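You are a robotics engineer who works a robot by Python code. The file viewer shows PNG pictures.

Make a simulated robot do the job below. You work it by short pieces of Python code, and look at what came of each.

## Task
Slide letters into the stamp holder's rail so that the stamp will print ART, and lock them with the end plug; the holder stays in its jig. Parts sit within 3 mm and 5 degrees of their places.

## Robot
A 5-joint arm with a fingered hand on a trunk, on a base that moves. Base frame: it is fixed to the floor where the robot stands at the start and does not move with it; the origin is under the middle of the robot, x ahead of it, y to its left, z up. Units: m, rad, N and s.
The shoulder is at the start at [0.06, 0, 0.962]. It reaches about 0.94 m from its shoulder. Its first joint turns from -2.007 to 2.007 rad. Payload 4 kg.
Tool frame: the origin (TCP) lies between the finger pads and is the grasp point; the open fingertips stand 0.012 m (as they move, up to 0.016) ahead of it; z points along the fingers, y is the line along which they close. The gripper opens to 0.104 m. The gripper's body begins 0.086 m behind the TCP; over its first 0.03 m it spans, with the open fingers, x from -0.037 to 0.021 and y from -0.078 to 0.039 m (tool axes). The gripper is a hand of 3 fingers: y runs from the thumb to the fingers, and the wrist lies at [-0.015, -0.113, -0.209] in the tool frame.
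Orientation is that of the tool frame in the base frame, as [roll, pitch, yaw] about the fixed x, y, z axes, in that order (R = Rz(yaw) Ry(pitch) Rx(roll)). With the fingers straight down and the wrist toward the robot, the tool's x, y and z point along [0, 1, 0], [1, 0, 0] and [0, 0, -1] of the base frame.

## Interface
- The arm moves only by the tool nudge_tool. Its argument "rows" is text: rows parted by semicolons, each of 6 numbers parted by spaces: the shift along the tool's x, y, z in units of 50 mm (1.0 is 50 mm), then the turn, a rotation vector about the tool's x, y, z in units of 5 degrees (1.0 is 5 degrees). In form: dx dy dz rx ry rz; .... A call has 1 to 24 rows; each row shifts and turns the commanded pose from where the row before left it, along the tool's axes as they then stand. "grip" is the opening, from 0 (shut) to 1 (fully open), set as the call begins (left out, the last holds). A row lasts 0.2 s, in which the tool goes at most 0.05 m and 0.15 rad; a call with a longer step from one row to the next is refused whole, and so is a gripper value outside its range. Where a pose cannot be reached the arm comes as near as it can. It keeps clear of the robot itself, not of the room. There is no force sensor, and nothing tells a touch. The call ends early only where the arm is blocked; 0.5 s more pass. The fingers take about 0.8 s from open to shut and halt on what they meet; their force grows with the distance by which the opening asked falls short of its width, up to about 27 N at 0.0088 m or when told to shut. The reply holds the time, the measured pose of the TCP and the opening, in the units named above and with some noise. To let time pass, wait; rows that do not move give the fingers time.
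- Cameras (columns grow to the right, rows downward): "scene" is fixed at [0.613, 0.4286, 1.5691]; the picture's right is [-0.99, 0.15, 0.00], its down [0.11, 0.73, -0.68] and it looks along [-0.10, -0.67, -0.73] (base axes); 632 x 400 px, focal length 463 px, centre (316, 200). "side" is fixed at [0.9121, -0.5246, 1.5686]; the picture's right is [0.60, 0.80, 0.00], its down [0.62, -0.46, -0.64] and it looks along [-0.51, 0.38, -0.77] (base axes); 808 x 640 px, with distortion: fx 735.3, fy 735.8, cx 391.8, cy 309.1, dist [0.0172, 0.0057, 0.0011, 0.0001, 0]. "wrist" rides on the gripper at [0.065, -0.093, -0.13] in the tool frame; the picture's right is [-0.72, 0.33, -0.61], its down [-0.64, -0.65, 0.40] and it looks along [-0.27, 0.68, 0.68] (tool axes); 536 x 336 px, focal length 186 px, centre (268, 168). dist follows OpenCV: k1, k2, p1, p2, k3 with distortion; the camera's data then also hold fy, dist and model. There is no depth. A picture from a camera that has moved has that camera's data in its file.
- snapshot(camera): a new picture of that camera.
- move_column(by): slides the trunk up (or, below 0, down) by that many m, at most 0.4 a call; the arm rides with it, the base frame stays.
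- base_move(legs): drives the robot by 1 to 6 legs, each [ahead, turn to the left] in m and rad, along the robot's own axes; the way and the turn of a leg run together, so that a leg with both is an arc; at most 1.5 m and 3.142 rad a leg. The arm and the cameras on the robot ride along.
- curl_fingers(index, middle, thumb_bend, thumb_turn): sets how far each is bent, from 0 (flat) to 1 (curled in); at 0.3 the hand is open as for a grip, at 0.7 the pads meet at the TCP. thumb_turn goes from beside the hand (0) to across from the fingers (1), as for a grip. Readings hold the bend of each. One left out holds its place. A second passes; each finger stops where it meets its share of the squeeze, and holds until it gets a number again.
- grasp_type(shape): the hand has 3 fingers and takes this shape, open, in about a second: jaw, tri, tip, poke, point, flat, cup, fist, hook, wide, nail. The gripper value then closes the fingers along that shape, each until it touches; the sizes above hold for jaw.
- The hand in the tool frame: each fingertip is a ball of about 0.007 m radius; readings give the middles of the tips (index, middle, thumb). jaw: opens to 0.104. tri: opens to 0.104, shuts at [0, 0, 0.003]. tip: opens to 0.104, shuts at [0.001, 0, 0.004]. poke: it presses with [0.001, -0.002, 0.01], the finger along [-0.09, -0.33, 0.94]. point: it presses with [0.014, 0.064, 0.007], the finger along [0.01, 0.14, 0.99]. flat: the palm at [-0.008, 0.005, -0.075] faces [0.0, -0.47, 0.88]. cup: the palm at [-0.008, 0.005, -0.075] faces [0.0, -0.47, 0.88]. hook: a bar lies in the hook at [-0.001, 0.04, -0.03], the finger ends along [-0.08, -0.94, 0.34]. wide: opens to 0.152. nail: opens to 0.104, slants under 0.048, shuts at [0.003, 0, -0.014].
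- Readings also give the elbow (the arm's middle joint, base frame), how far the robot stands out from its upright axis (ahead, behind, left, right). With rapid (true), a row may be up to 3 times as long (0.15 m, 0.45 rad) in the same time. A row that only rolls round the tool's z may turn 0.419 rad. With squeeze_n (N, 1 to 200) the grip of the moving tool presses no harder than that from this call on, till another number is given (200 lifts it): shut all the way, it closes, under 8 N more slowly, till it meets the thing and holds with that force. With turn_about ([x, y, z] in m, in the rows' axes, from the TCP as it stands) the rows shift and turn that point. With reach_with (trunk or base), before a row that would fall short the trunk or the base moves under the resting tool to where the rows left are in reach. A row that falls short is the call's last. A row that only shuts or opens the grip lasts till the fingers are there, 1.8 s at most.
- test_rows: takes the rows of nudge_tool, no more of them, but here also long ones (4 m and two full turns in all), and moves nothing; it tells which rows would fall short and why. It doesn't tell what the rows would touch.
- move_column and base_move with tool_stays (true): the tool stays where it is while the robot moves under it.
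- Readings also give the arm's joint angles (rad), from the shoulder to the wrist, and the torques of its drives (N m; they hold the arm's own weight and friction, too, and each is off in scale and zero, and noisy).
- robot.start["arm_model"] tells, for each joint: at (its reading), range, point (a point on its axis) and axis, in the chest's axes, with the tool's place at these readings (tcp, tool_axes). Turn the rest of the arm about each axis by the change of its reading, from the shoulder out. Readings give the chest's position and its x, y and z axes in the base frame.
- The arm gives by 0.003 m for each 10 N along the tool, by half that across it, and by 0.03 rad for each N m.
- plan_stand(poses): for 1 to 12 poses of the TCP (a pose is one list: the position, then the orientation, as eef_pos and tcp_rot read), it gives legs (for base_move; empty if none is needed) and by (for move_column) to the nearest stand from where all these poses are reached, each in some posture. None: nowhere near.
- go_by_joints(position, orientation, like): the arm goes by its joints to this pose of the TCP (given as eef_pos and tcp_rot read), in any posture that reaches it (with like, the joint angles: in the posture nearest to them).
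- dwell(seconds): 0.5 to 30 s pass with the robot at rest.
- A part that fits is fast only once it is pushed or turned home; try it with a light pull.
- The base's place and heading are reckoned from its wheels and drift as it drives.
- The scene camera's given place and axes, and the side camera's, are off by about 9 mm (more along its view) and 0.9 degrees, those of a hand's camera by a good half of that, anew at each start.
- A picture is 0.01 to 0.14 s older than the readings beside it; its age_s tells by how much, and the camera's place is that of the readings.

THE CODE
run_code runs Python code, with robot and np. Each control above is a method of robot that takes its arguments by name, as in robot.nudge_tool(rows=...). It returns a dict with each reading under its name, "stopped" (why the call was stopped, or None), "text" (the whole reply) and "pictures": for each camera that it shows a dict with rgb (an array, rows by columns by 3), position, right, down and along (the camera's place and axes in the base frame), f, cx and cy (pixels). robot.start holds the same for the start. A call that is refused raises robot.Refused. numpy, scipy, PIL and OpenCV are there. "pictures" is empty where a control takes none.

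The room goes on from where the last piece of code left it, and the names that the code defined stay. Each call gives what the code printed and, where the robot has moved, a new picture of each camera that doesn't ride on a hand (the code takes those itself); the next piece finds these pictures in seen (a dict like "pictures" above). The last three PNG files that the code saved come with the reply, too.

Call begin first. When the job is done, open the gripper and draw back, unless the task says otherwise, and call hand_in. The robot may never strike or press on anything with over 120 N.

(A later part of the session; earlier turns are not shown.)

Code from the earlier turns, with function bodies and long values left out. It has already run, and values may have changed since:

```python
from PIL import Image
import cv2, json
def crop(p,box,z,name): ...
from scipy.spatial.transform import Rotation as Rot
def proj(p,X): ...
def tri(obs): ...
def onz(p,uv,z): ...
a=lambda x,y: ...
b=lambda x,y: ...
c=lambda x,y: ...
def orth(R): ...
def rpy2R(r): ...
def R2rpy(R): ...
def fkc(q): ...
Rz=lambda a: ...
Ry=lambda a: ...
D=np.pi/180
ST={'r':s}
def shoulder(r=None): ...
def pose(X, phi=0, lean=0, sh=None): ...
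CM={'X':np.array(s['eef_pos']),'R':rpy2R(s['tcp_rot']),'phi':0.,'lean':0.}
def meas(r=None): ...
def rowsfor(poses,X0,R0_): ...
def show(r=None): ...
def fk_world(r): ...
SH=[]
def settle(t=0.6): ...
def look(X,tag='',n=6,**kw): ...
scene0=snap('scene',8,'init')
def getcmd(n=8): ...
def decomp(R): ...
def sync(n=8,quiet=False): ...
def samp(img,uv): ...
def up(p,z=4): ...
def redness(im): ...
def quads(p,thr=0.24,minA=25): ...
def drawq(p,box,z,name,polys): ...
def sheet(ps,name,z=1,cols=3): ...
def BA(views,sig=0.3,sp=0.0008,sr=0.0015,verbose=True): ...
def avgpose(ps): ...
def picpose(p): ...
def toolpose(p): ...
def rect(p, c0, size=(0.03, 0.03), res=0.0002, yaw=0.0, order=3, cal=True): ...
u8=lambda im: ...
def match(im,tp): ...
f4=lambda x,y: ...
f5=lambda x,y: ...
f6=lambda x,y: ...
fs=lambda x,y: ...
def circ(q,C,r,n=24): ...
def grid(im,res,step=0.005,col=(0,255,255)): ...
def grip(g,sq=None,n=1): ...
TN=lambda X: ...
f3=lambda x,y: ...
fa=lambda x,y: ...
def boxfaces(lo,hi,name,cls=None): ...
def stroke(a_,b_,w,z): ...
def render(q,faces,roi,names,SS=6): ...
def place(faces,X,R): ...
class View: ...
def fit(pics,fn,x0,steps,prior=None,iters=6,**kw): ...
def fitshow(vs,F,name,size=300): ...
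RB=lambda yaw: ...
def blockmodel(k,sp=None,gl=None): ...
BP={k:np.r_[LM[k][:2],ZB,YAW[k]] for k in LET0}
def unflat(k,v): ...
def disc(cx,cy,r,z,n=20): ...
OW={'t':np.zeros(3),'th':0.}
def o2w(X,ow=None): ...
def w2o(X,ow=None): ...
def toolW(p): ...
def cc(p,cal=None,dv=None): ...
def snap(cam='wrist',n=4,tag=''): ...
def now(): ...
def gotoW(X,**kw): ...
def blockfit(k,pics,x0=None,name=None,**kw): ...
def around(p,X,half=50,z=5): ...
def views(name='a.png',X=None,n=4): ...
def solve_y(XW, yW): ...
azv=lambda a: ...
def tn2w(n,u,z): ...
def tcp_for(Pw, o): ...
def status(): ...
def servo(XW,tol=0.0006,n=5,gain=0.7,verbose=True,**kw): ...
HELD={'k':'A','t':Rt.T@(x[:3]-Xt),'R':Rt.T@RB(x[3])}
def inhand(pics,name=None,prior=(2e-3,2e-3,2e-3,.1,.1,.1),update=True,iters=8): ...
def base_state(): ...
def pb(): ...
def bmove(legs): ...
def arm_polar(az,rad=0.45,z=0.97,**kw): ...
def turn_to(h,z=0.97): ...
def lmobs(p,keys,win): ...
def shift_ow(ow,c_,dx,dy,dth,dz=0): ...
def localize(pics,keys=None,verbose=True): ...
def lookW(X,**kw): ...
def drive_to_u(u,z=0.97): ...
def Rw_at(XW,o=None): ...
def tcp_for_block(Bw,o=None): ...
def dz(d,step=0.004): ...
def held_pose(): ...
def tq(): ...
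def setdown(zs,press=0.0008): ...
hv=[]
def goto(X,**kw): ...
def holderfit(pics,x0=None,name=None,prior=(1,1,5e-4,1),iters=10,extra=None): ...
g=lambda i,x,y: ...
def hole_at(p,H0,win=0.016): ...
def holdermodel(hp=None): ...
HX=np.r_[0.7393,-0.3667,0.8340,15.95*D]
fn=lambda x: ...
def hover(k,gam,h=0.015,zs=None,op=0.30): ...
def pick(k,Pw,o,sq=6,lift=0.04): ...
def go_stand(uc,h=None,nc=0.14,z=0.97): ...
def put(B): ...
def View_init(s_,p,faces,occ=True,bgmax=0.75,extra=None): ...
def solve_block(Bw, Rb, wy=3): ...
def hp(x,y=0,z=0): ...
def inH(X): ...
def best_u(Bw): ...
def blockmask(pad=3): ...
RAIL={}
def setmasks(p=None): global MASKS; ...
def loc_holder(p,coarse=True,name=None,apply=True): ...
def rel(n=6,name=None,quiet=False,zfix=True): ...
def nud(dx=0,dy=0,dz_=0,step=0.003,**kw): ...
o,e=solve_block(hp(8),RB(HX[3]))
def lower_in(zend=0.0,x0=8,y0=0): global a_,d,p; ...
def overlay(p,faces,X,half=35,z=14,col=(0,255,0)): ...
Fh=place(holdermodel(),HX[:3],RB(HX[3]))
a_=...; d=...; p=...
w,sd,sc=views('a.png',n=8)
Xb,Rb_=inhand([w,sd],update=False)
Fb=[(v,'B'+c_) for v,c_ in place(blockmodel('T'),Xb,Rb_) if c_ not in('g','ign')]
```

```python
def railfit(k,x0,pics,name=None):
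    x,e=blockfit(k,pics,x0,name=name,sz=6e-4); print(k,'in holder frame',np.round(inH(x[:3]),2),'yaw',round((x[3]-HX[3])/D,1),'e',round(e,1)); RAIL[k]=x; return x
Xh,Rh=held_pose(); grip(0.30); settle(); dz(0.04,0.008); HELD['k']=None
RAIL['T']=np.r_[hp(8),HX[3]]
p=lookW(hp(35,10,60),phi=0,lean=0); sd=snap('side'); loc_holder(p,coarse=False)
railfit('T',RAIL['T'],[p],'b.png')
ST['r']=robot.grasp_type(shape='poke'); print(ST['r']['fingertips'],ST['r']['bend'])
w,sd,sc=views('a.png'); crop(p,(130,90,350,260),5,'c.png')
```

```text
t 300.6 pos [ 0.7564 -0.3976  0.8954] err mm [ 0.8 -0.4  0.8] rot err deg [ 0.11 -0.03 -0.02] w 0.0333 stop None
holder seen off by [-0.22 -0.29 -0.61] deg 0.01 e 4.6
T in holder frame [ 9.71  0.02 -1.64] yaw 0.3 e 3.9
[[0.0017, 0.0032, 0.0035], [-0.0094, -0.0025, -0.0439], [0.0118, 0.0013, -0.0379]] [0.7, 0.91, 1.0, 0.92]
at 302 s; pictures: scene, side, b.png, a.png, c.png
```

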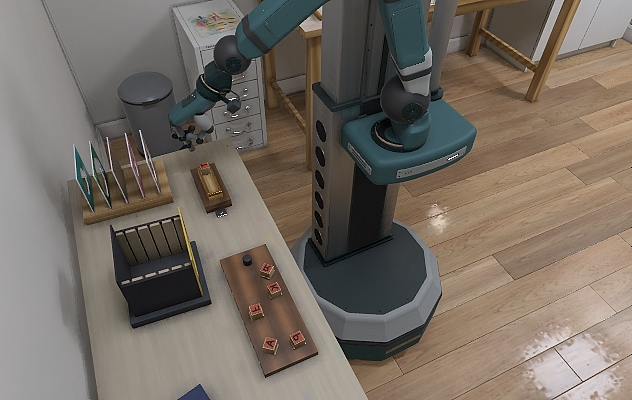

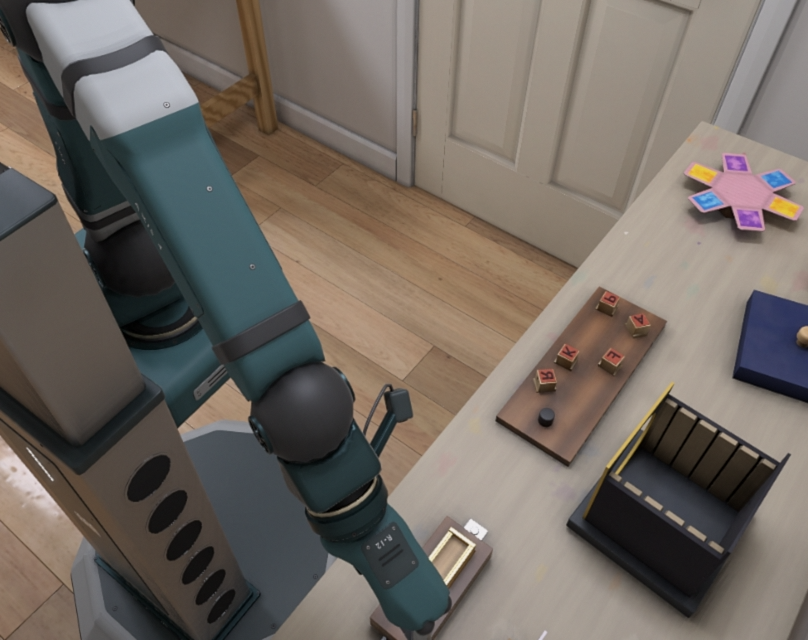

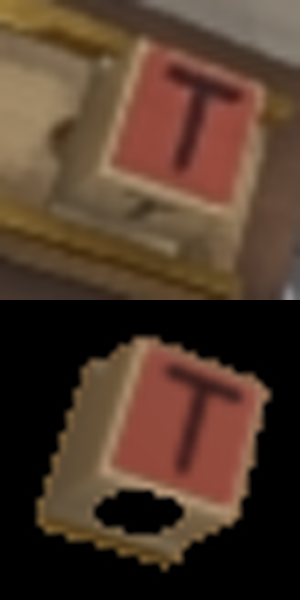

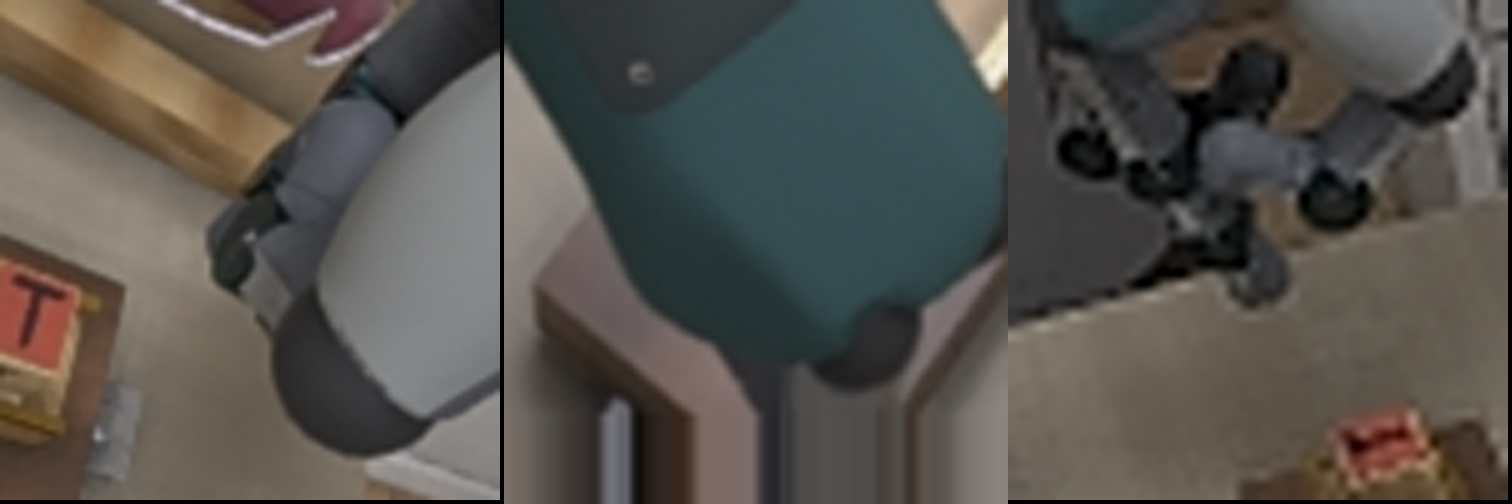

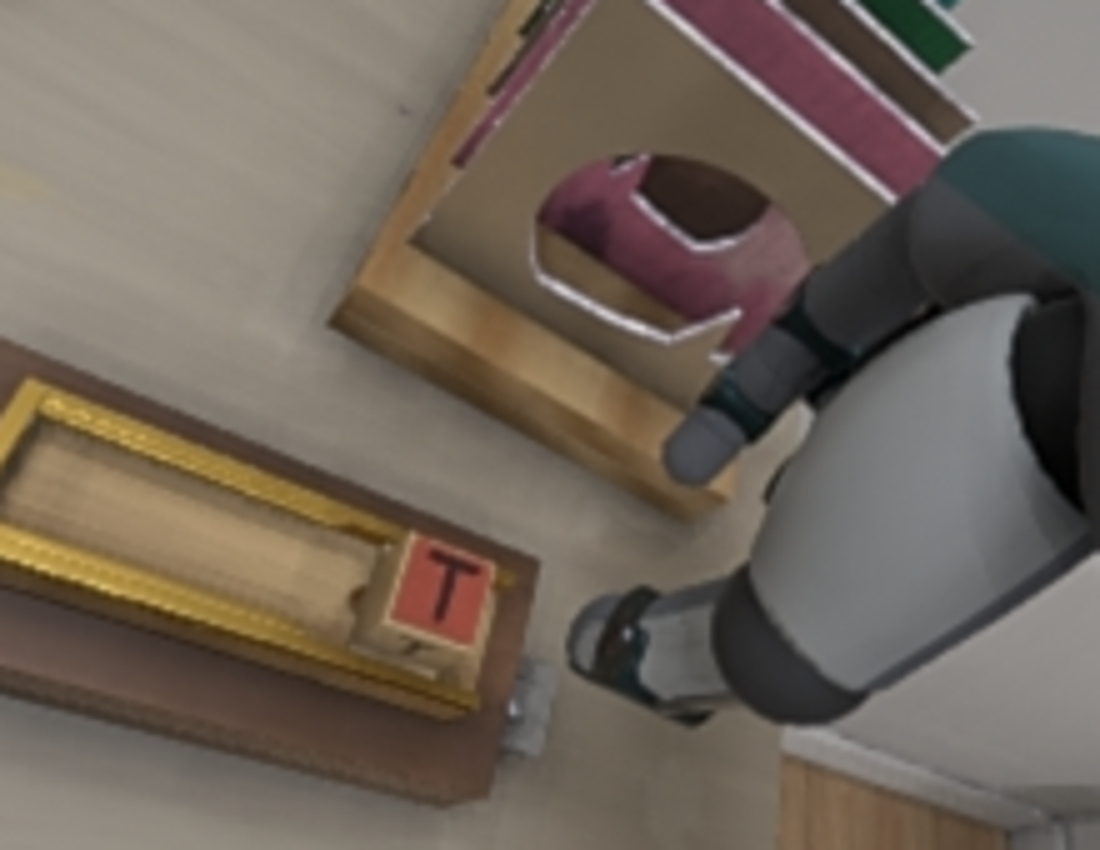

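```python
for q_ in SH[-16:]: print(q_['id'],q_['cam'],q_['r']['time_s'],q_['r']['shape'])
scs=[q_ for q_ in SH if q_['cam']=='scene']; sds=[q_ for q_ in SH if q_['cam']=='side']
sheet([cv2.resize(q_['rgb'][110:235,60:230],None,fx=3,fy=3,interpolation=cv2.INTER_CUBIC) for q_ in (scene0,scs[-2],scs[-1])]+[cv2.resize(q_['rgb'][560:640,460:590],None,fx=3.9,fy=3.9,interpolation=cv2.INTER_CUBIC) for q_ in (sds[-3],sds[-2],sds[-1])],'a.png')
sheet([p,w],'b.png',z=1.5,cols=2)
print(ST['r']['text'])
```

```text
120 wrist 290.8 tip
121 wrist 290.8 tip
122 side 290.8 tip
123 scene 290.8 tip
124 wrist 291.8 tip
125 wrist 292.8 tip
126 wrist 293.8 tip
127 wrist 294.9 tip
128 wrist 294.9 tip
129 side 294.9 tip
130 scene 294.9 tip
131 wrist 300.6 tip
132 side 300.6 tip
133 wrist 302.2 poke
134 side 302.2 poke
135 scene 302.2 poke
time_s: 302.2
eef_pos: [0.7564, -0.3975, 0.8955]
tcp_rot: [3.141, 0.0, 1.576]
gripper_width: 0.0004
shape: poke
bend: [0.7, 0.91, 1.0, 0.92]
fingertips: [[0.0017, 0.0032, 0.0035], [-0.0094, -0.0025, -0.0439], [0.0118, 0.0013, -0.0379]]
joint angles: [1.869, 0.122, 0.0, 2.121, 0.0, 0.255, 0.002]
joint torques: [0.33, -10.39, 0.0, -7.77, 0.06, -0.55, 0.02]
elbow: [0.3422, -0.4187, 1.2954]
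trunk travel left (down, up): [-0.477, 0.513]
robot x, y, heading: [0.2875, -0.4718, 1.872]
stands out: [0.286, 0.286, 0.326, 0.519]
chest position: [0.2807, -0.4728, 0.9637]
chest axes: [[-0.3009, 0.9537, 0.0], [-0.9537, -0.3009, 0.0], [0.0, 0.0, 1.0]]
at 302 s; pictures: a.png, b.png
```

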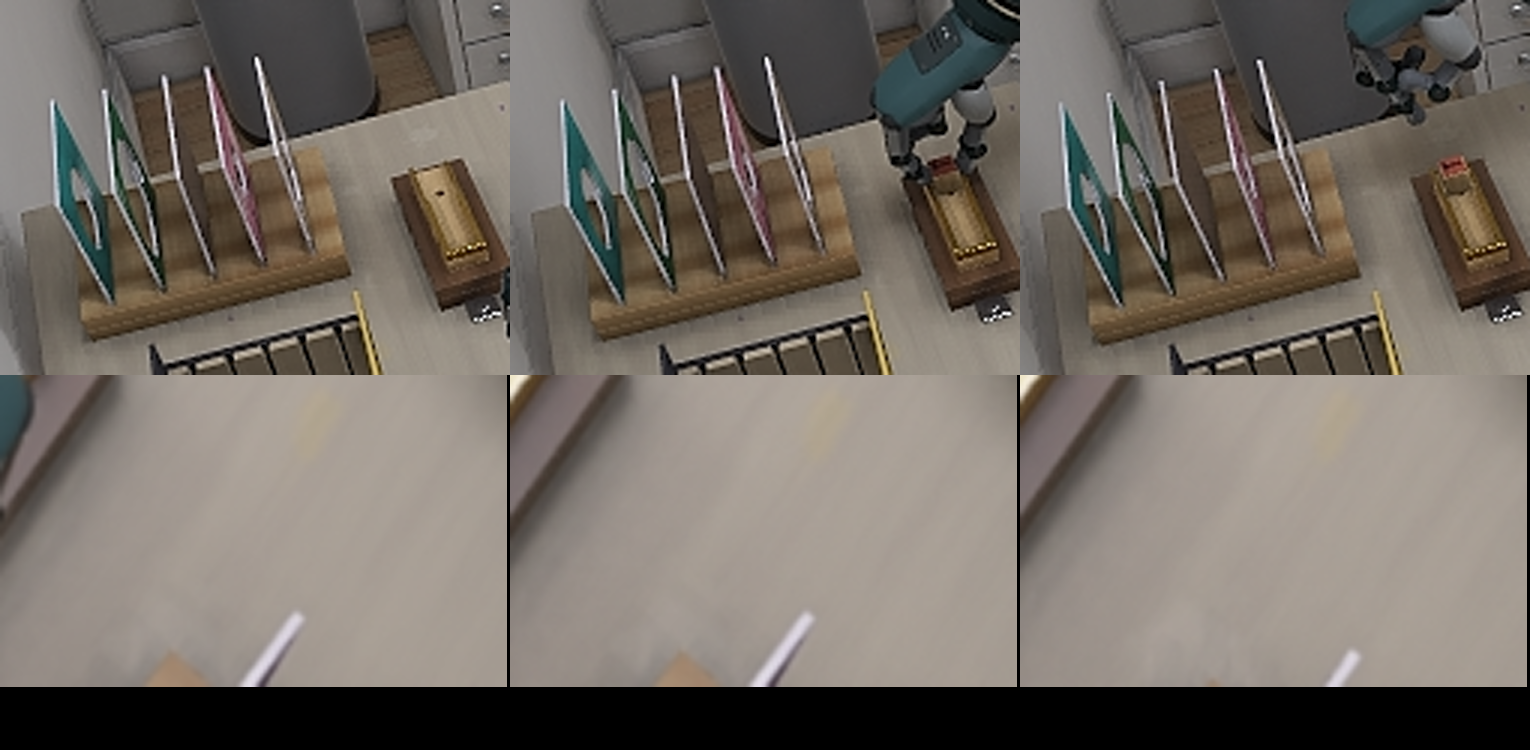

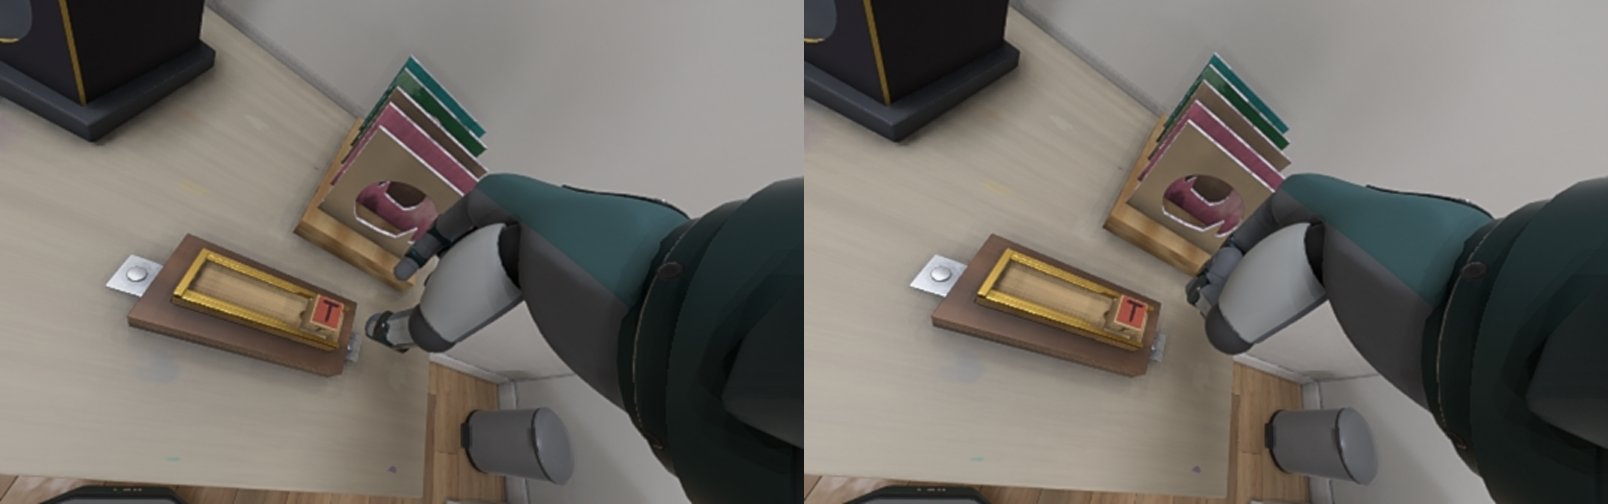

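```python
fd=np.array([-0.09,-0.33,0.94]); 
for ph in (-25,-12,0,12,25):
    for le in (0,15):
        R=Rw_at(hp(0,0,12),dict(phi=ph*D,lean=le*D)); print(ph,le,'finger dir in holder frame',np.round(RB(HX[3]).T@R@fd,2),'thumb rel',np.round(RB(HX[3]).T@R@(np.array([0.0118,0.0013,-0.0379])-[0.0017,0.0032,0.0035])*1e3,1))
```

```text
-25 0 finger dir in holder frame [ 0.39 -0.31 -0.87] thumb rel [-20.   -3.7  37.5]
-25 15 finger dir in holder frame [ 0.43 -0.08 -0.9 ] thumb rel [-21.6 -13.1  34.4]
-12 0 finger dir in holder frame [ 0.2  -0.34 -0.92] thumb rel [-15.2  -1.1  39.8]
-12 15 finger dir in holder frame [ 0.25 -0.1  -0.96] thumb rel [-17.1 -11.1  37.4]
0 0 finger dir in holder frame [ 0.02 -0.34 -0.94] thumb rel [-10.3   0.2  41.4]
0 15 finger dir in holder frame [ 0.07 -0.09 -0.99] thumb rel [-12.4 -10.2  39.5]
12 0 finger dir in holder frame [-0.15 -0.3  -0.94] thumb rel [-5.   0.5 42.4]
12 15 finger dir in holder frame [-0.1  -0.06 -0.99] thumb rel [ -7.4 -10.2  40.7]
25 0 finger dir in holder frame [-0.33 -0.23 -0.92] thumb rel [ 0.7 -0.4 42.6]
25 15 finger dir in holder frame [-0.27  0.01 -0.96] thumb rel [ -1.9 -11.1  41.1]
at 302 s; pictures: none, as the robot has not moved
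```

```python
TIP=np.array([0.0013,0.003,0.0035])
def tcp_tip(Pw,o=None):
    X=np.array(Pw)
    for i in range(3): X=np.array(Pw)-Rw_at(X,o)@TIP
    return X
def tip_now():
    X,R=now(); return inH(o2w(X+R@TIP))
def push_to(x,z=10.5,step=0.004):
    off=CM['X']-now()[0]
    goto(w2o(tcp_tip(hp(x,0,z)))+np.r_[PO['off']],quiet=True,step=step); settle()
    print('tip',np.round(tip_now(),1),'lag',np.round(RB(HX[3]).T@Rz(OW['th'])@(now()[0]-CM['X']+PO['off'])*1e3,1),'tq',tq(),'finger',ST['r']['fingertips'][0])
PO={'off':np.zeros(3)}
def push_start(xb):
    o=dict(phi=18*D,lean=4*D)
    gotoW(tcp_tip(hp(xb+25,0,45),o),quiet=True,**o); servo(tcp_tip(hp(xb+25,0,10.5),o),step=.008,n=2,tol=0.001)
    PO['off']=(CM['X']-now()[0])*0.6; print('tip',np.round(tip_now(),1),tq())
push_start(9.7); w,sd,sc=views('a.png')
push_to(20); push_to(12); w,sd,sc=views('b.png'); railfit('T',np.r_[hp(tip_now()[0]-17),HX[3]],[w],'c.png');
```

```text
servo [[0.9, 0.2, 0.0]]
tip [34.7 -0.9 10.5] [  0.35 -10.24  -6.88  -0.7    0.02]
tip [21.2 -1.1 11.3] lag [ 1.1 -1.1  0.8] tq [ 0.39 -9.63 -6.86 -0.7   0.03] finger [0.0027, 0.0005, 0.0029]
tip [12.5 -0.1 11.4] lag [ 0.5 -0.1  0.9] tq [ 0.42 -9.79 -6.81 -0.71  0.04] finger [0.0027, 0.0005, 0.0029]
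T in holder frame [-6.5   0.66 -1.34] yaw -1.8 e 3.8
at 309 s; pictures: scene, side, a.png, b.png, c.png
```

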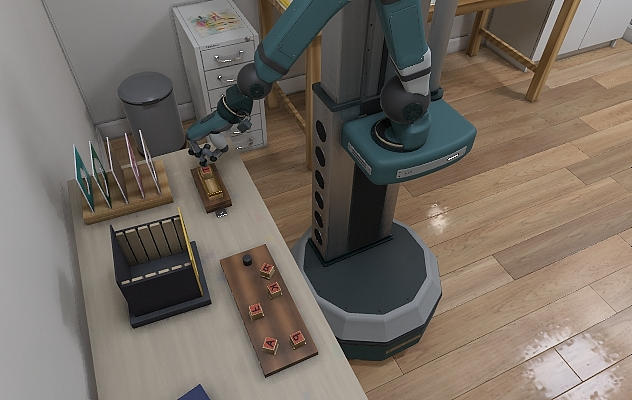

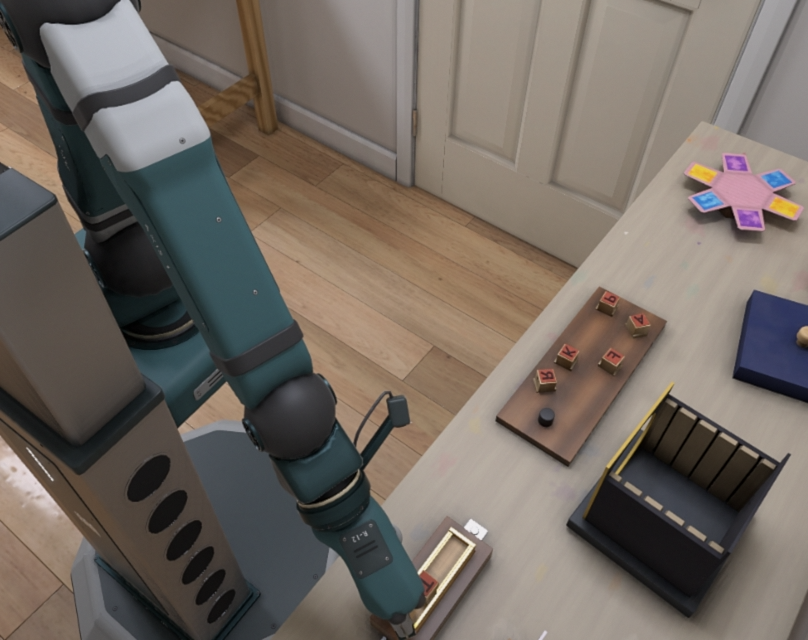

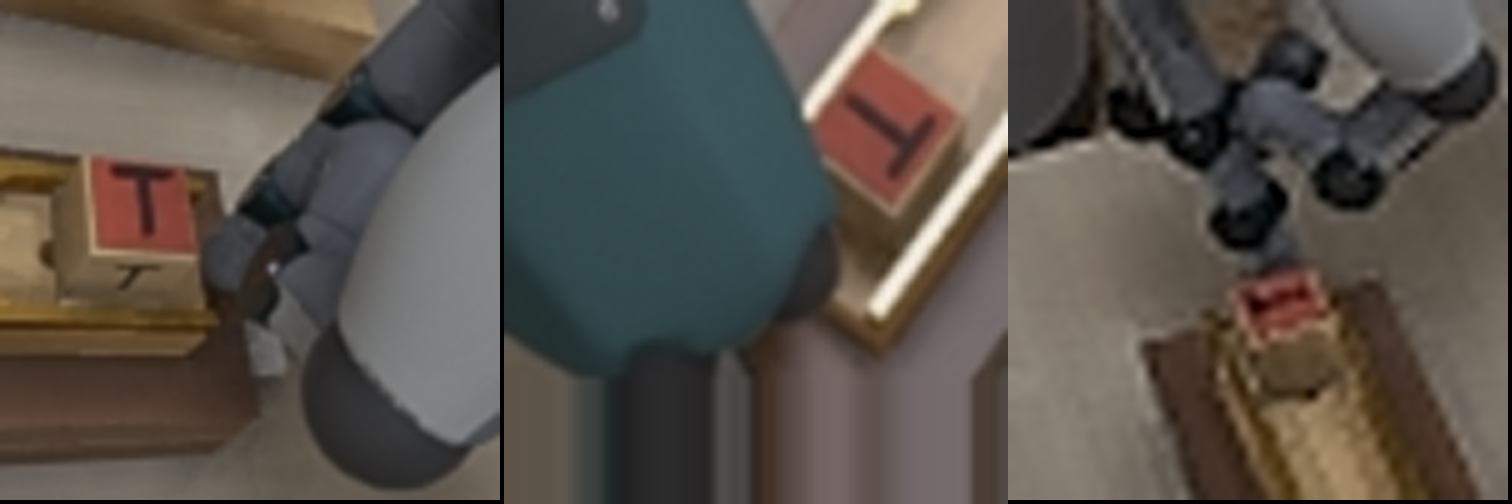

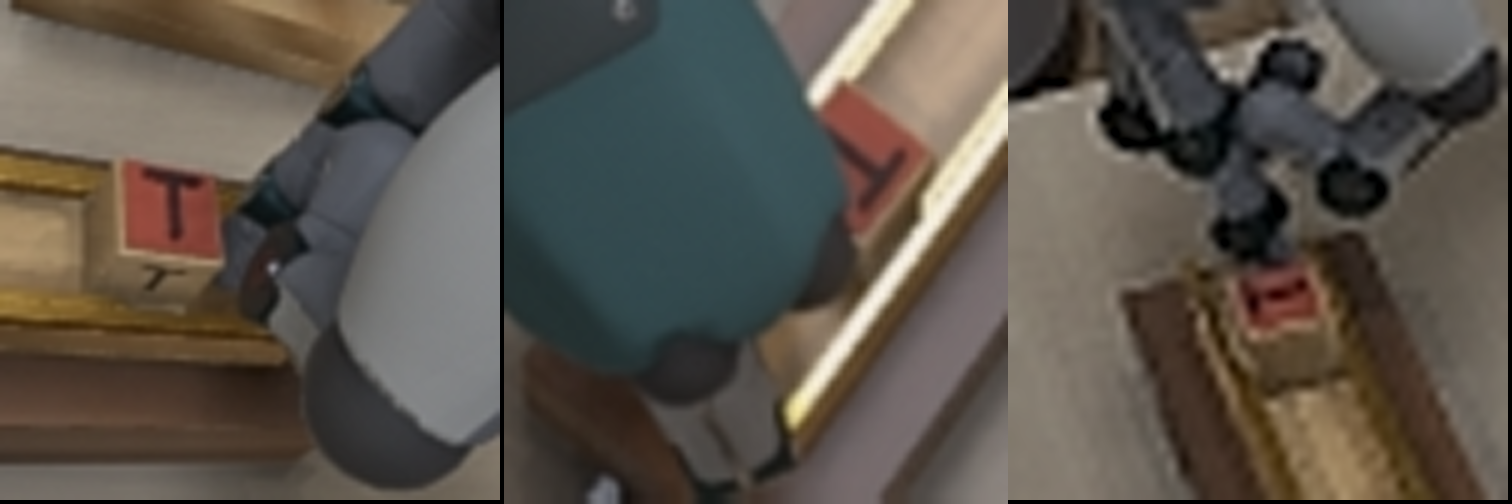

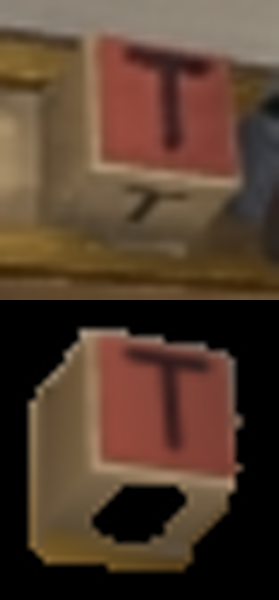

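```python
TIP=np.array([0.0025,0.001,0.003])
def push_home(k,xgoal):
    t0=tq(); x=tip_now()[0]; xe=xgoal+17.5
    while x>xe+4.01:
        x=max(xe+4,x-12); push_to(x)
        if abs(tq()[0]-t0[0])>1.0: print('resistance'); return
    for i in range(6):
        x-=1.5; push_to(x)
        if abs(tq()[0]-t0[0])>0.7: print('at the stop'); break
push_home('T',-60)
w,sd,sc=views('a.png'); railfit('T',np.r_[hp(-60),HX[3]],[w],'c.png');
```

```text
tip [-0.7  0.8 11.3] lag [0.7 0.8 0.8] tq [ 0.4  -9.86 -6.88 -0.71  0.03] finger [0.0027, 0.0005, 0.0029]
tip [-13.4   0.4  11.6] lag [0.  0.4 1.1] tq [ 0.38 -9.61 -6.81 -0.71  0.03] finger [0.0027, 0.0005, 0.0029]
tip [-26.3   0.6  10.9] lag [-0.9  0.6  0.4] tq [ 0.39 -9.57 -6.9  -0.68  0.02] finger [0.0027, 0.0005, 0.0029]
tip [-37.8  -0.7  11.4] lag [-0.4 -0.7  0.9] tq [ 0.38 -9.5  -6.86 -0.71  0.03] finger [0.0027, 0.0005, 0.0029]
tip [-38.8  -0.7  10.5] lag [-0.3 -0.7 -0.1] tq [ 0.33 -9.5  -6.84 -0.7   0.03] finger [0.0027, 0.0005, 0.0029]
tip [-41.2  -0.8   9. ] lag [-1.2 -0.8 -1.5] tq [ 0.35 -9.55 -6.72 -0.69  0.02] finger [0.0027, 0.0005, 0.0029]
tip [-42.2  -0.3   9.8] lag [-0.7 -0.3 -0.7] tq [ 0.45 -9.52 -6.76 -0.71  0.02] finger [0.0027, 0.0005, 0.0029]
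tip [-42.6  -1.1  10.5] lag [ 0.4 -1.1 -0. ] tq [ 0.25 -9.53 -6.73 -0.68  0.03] finger [0.0014, -0.0012, 0.0035]
tip [-44.9   0.    9.7] lag [-0.4  0.  -0.8] tq [-0.12 -9.52 -6.72 -0.73  0.07] finger [0.0023, 0.001, 0.0029]
tip [-46.1   0.5  10.6] lag [-0.1  0.5  0.1] tq [-0.65 -9.57 -6.92 -0.79  0.11] finger [0.0023, 0.001, 0.0029]
at the stop
T in holder frame [-60.86   0.83   0.25] yaw 1.0 e 4.6
at 322 s; pictures: scene, side, a.png, c.png
```

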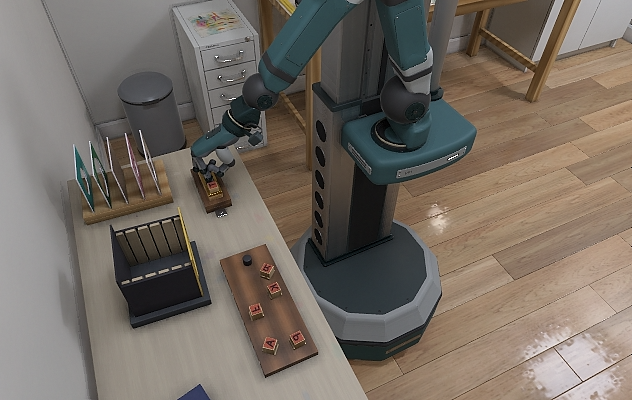

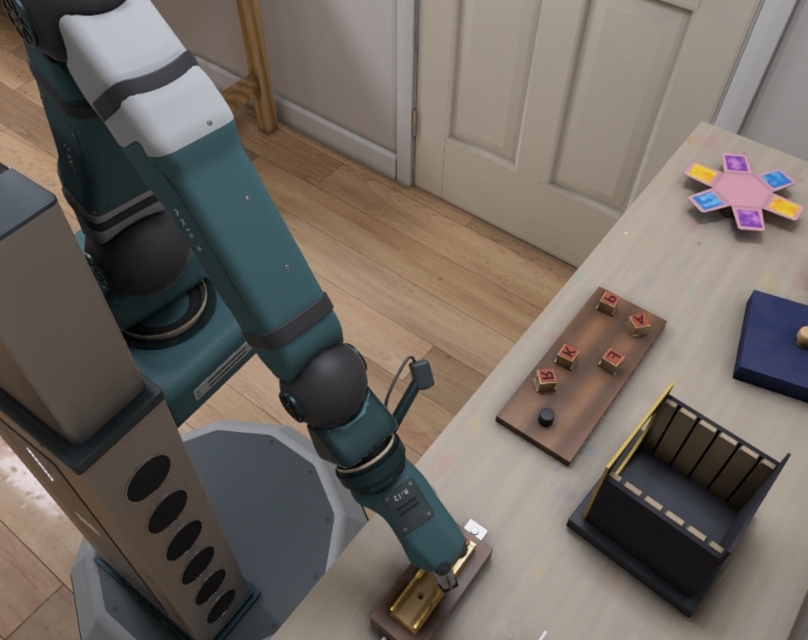

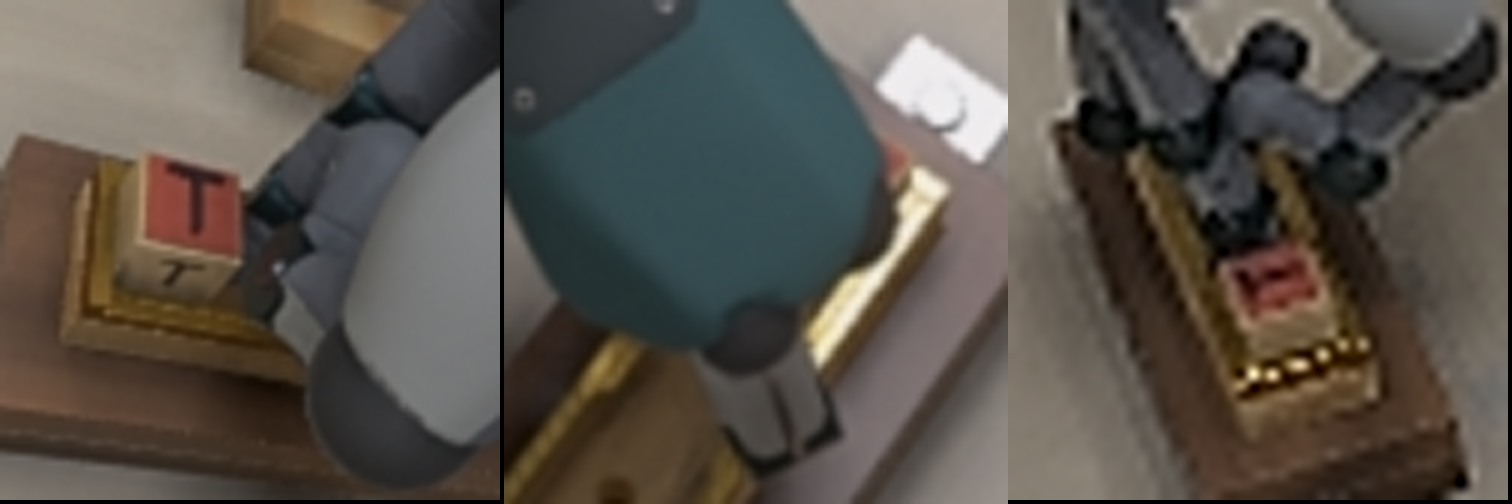

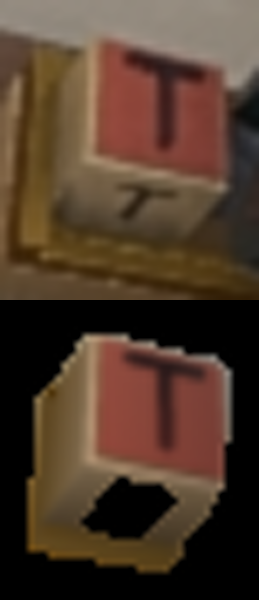

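```python
def push_end():
    nud(7,0,0); dz(0.045,0.012)
def shape_free(shp):
    goto(np.r_[CM['X'][:2],1.04],quiet=True); arm_polar(0,0.42,1.04,phi=0,lean=0)
    ST['r']=robot.grasp_type(shape=shp); print(shp,ST['r']['fingertips'])
push_end(); p=lookW(hp(5,10,65),phi=0,lean=0); loc_holder(p,coarse=False); railfit('T',RAIL['T'],[p]); crop(p,(130,90,350,260),5,'c.png')
shape_free('tip'); grip(0.3)
drive_to_u(-0.60)
p=lookW(tn2w(0.60,-0.20,0.91),phi=0,lean=0); localize([p]); pb()
Pw,o,x=hover('R',BP['R'][3],h=0.0155)
```

```text
t 327.1 pos [ 0.7453 -0.3678  0.899 ] err mm [-1.7  0.4 -0.3] rot err deg [-0.18  0.08  0.1 ] w 0.0004 stop None
holder seen off by [-0.64  0.83 -0.47] deg -0.03 e 4.6
T in holder frame [-60.34  -0.35   0.6 ] yaw 0.5 e 4.9
tip [[-0.0001, 0.0551, 0.0034], [-0.008, -0.0046, -0.0478], [-0.0002, -0.0567, 0.0024]]
base tn [ 0.1447 -0.6593] heading rel 91.6 shoulder [ 0.1455 -0.5967]
t 339.8 pos [ 0.6288 -0.024   0.9114] err mm [-0.8  2.5  1.3] rot err deg [ 0.1   0.21 -0.05] w 0.0304 stop None
loc [{'P': 0.97, 'F': 0.92, 'K': 0.97}] rms px 0.05 shift mm [-0.4 -0.6 -0.1] dth -0.03
base tn [ 0.1438 -0.6594] heading rel 91.7 shoulder [ 0.1453 -0.5973]
TCP(W) [ 0.6239 -0.0862  0.8538] tn [ 0.5764 -0.2538] clos az rel 42.5 phi,lean -6.2 0.2 meas-cmd [ 0.7 -2.1  0.3] w 0.0304 tips [0.0012, 0.0223, 0.0044] [-0.0003, -0.0241, 0.0044] tq [  0.41 -13.62  -7.61  -0.63   0.05]
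R moved mm [-0.1  0.3  0.4] deg 0.7 e 2.8
at 343 s; pictures: scene, side, c.png, a.png, b.png
```

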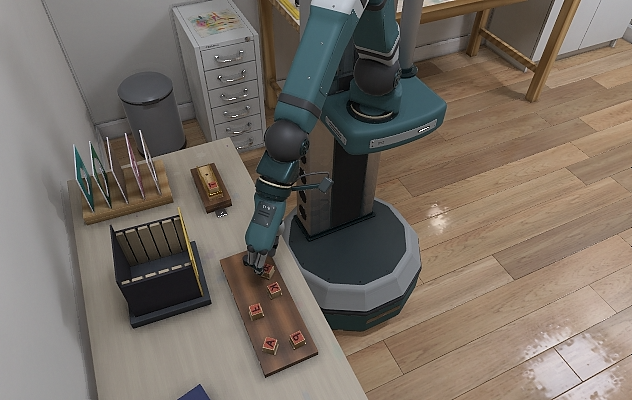

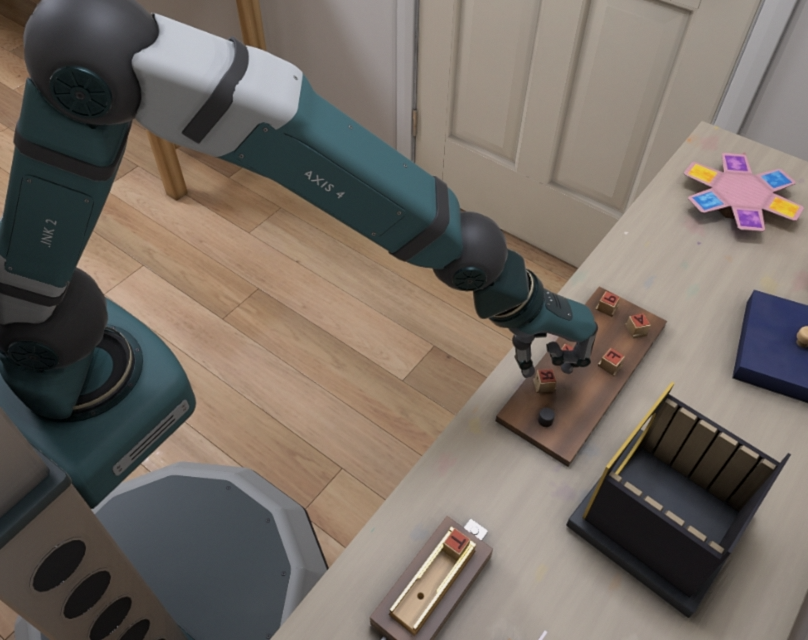

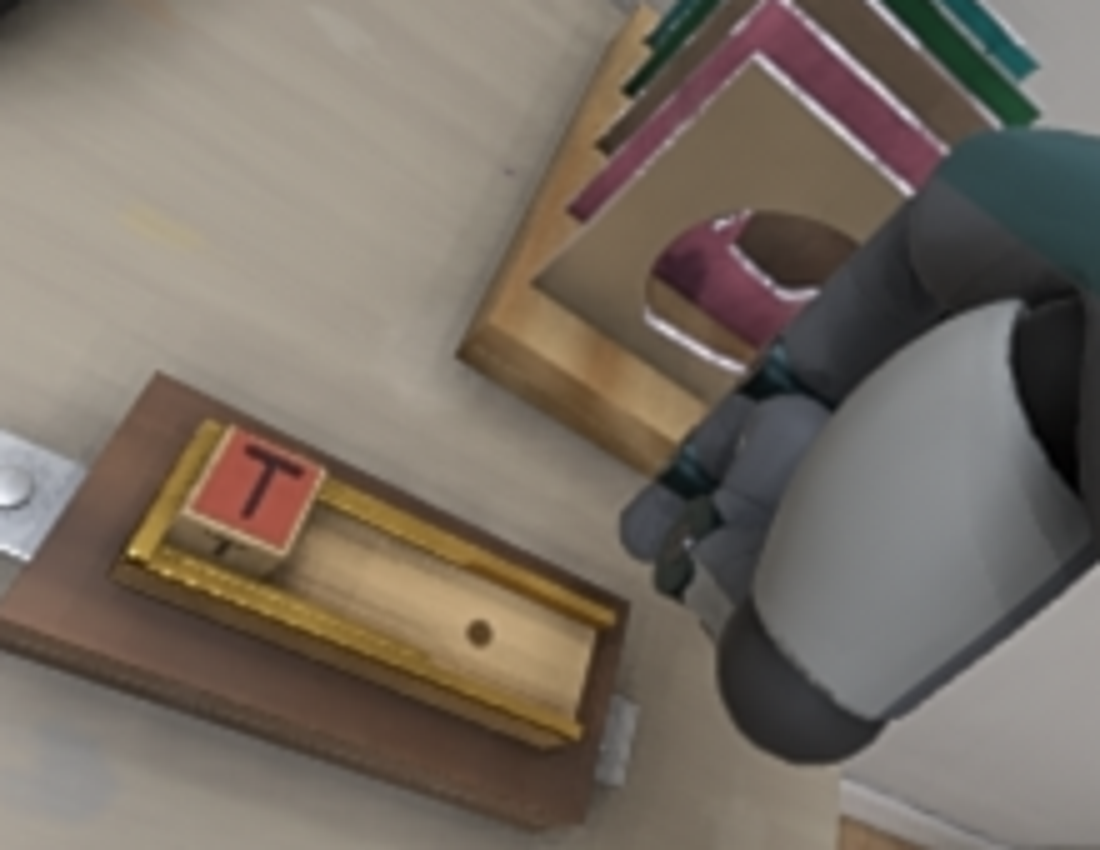

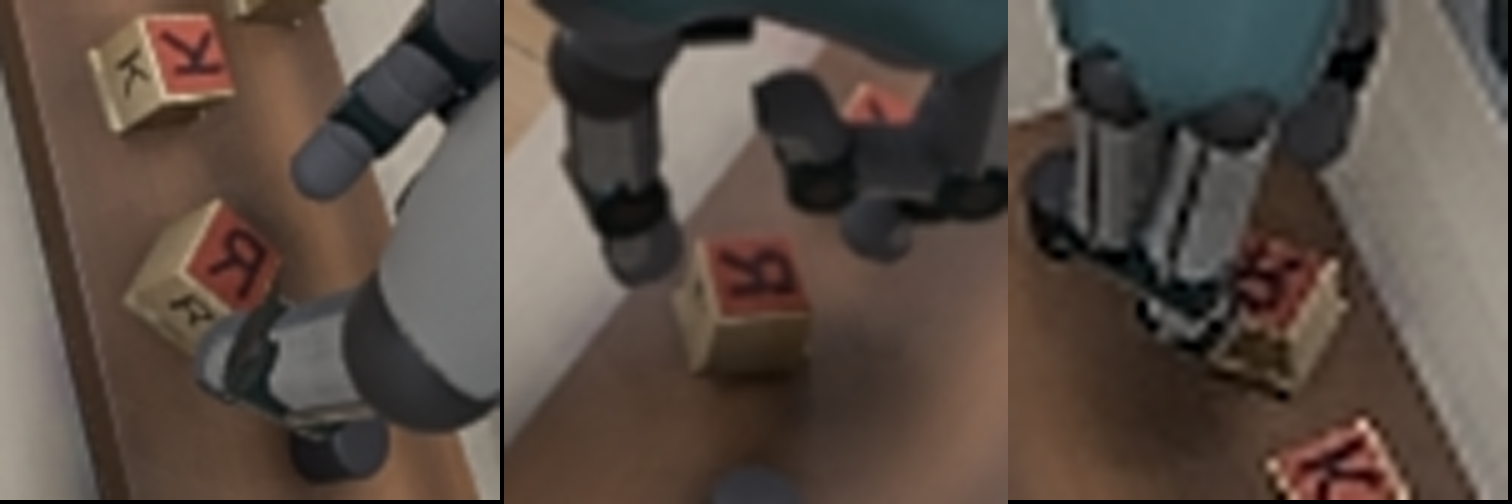

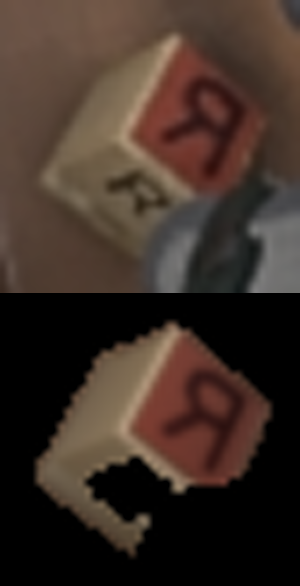

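```python
def held_update():
    # mean of the pose at the grip and the two-camera fit in the air
    t0,R0_=HELD['t'].copy(),HELD['R'].copy()
    w,sd,sc=views('c.png',n=8); inhand([w,sd],update=True)
    HELD['t']=0.3*t0+0.7*HELD['t']; HELD['R']=orth(0.5*R0_+0.5*HELD['R'])
def to_bay(xb=8):
    global d,a_,p
    ub=best_u(hp(xb)); print('stand',ub); drive_to_u(ub)
    p=lookW(hp(28,12,0)+[0,0,.07]); loc_holder(p); pb()
    o,e=solve_block(hp(xb),RB(HX[3])); print(o,e)
    gotoW(tcp_for_block(hp(xb,0,25),o),quiet=True,**o); servo(tcp_for_block(hp(xb,0,9),o),step=.008,n=3)
    d,a_,p=rel(name='b.png'); w,sd,sc=views('a.png',n=8); inhand([w,sd],'c.png',update=False); inhand([w],update=False)
if pick('R',Pw,o,lift=0.06):
    gotoW(tn2w(0.57,-0.385,0.90),quiet=True); settle(); held_update(); to_bay()
```

```text
servo [[0.6, 2.6, -0.3], [0.1, 0.6, -0.6], [0.2, -1.6, -0.5], [-0.7, -0.4, 1.2], [0.6, -0.7, -0.1]]
before close: off 0.4 e 2.6
TCP(W) [ 0.6226 -0.0834  0.8315] tn [ 0.5759 -0.2507] clos az rel 42.4 phi,lean -6.2 0.2 meas-cmd [-0.7 -0.2  0.2] w 0.0177 tips [0.0005, 0.0151, 0.0039] [0.0007, -0.0163, 0.0031] tq [  0.3  -13.72  -7.32  -0.65   0.03]
held t mm [ 0.  -0.3 18.7] up rel 43.0 e 3.0
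inhand shift mm [ 0.13  0.29 -0.21] rot deg [0.3 1.1 0.9] sd [0.05 0.04 0.06] [0.2 0.2 0.2] e 3.6 | up rel 43.8 tilt(n,u) [ 1.  -0.5]
TCP(W) [ 0.6222 -0.0847  0.8919] tn [ 0.5752 -0.252 ] clos az rel 42.4 phi,lean -6.2 0.2 meas-cmd [-1.1 -1.5  0.5] w 0.0177 tips [0.0005, 0.0151, 0.0039] [0.0007, -0.0163, 0.0031] tq [  0.42 -12.75  -7.91  -0.67   0.04]
inhand shift mm [-0.15  0.46  0.38] rot deg [1.  0.2 2. ] sd [0.04 0.03 0.06] [0.2 0.2 0.2] e 3.6 | up rel 32.7 tilt(n,u) [ 0.  -0.9]
stand -0.5173525462790572
base tn [ 0.1387 -0.5773] heading rel 91.5 shoulder [ 0.1433 -0.5191]
t 361.4 pos [ 0.7574 -0.3883  0.9047] err mm [0.9 0.  0.5] rot err deg [-0.13  0.01 -0.03] w 0.016 stop None
holder seen off by [-0.24 -0.04 -0.88] deg -0.0 e 5.0
base tn [ 0.1387 -0.5776] heading rel 91.5 shoulder [ 0.1434 -0.5193]
{'phi': np.float64(-0.11245271419305543), 'lean': np.float64(-0.0018887979197459287)} [ 0.1861 -0.0019  0.0012]
  servo [[1.6, 1.1, 0.5], [-0.1, -0.3, 0.4]]
in holder frame mm [7.42 0.71 8.67] deg [-0.2  0.3 -0.1] | holder fit off [ 0.09 -0.66 -0.24] e 4.9 | meas-cmd [ 0.2 -1.1 -0.8] tq [  0.35 -10.06  -7.23  -0.64   0.03]
inhand shift mm [-0.5   0.05 -0.3 ] rot deg [1.9 0.4 0.7] sd [0.09 0.05 0.11] [0.3 0.3 0.2] e 3.9 | up rel 0.7 tilt(n,u) [ 0.  -2.2]
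inhand shift mm [-0.25 -0.12 -0.64] rot deg [2.3 1.  0.4] sd [0.12 0.07 0.13] [0.4 0.4 0.4] e 4.4 | up rel 0.4 tilt(n,u) [ 0.5 -2.7]
at 365 s; pictures: scene, side, b.png, a.png, c.png
```

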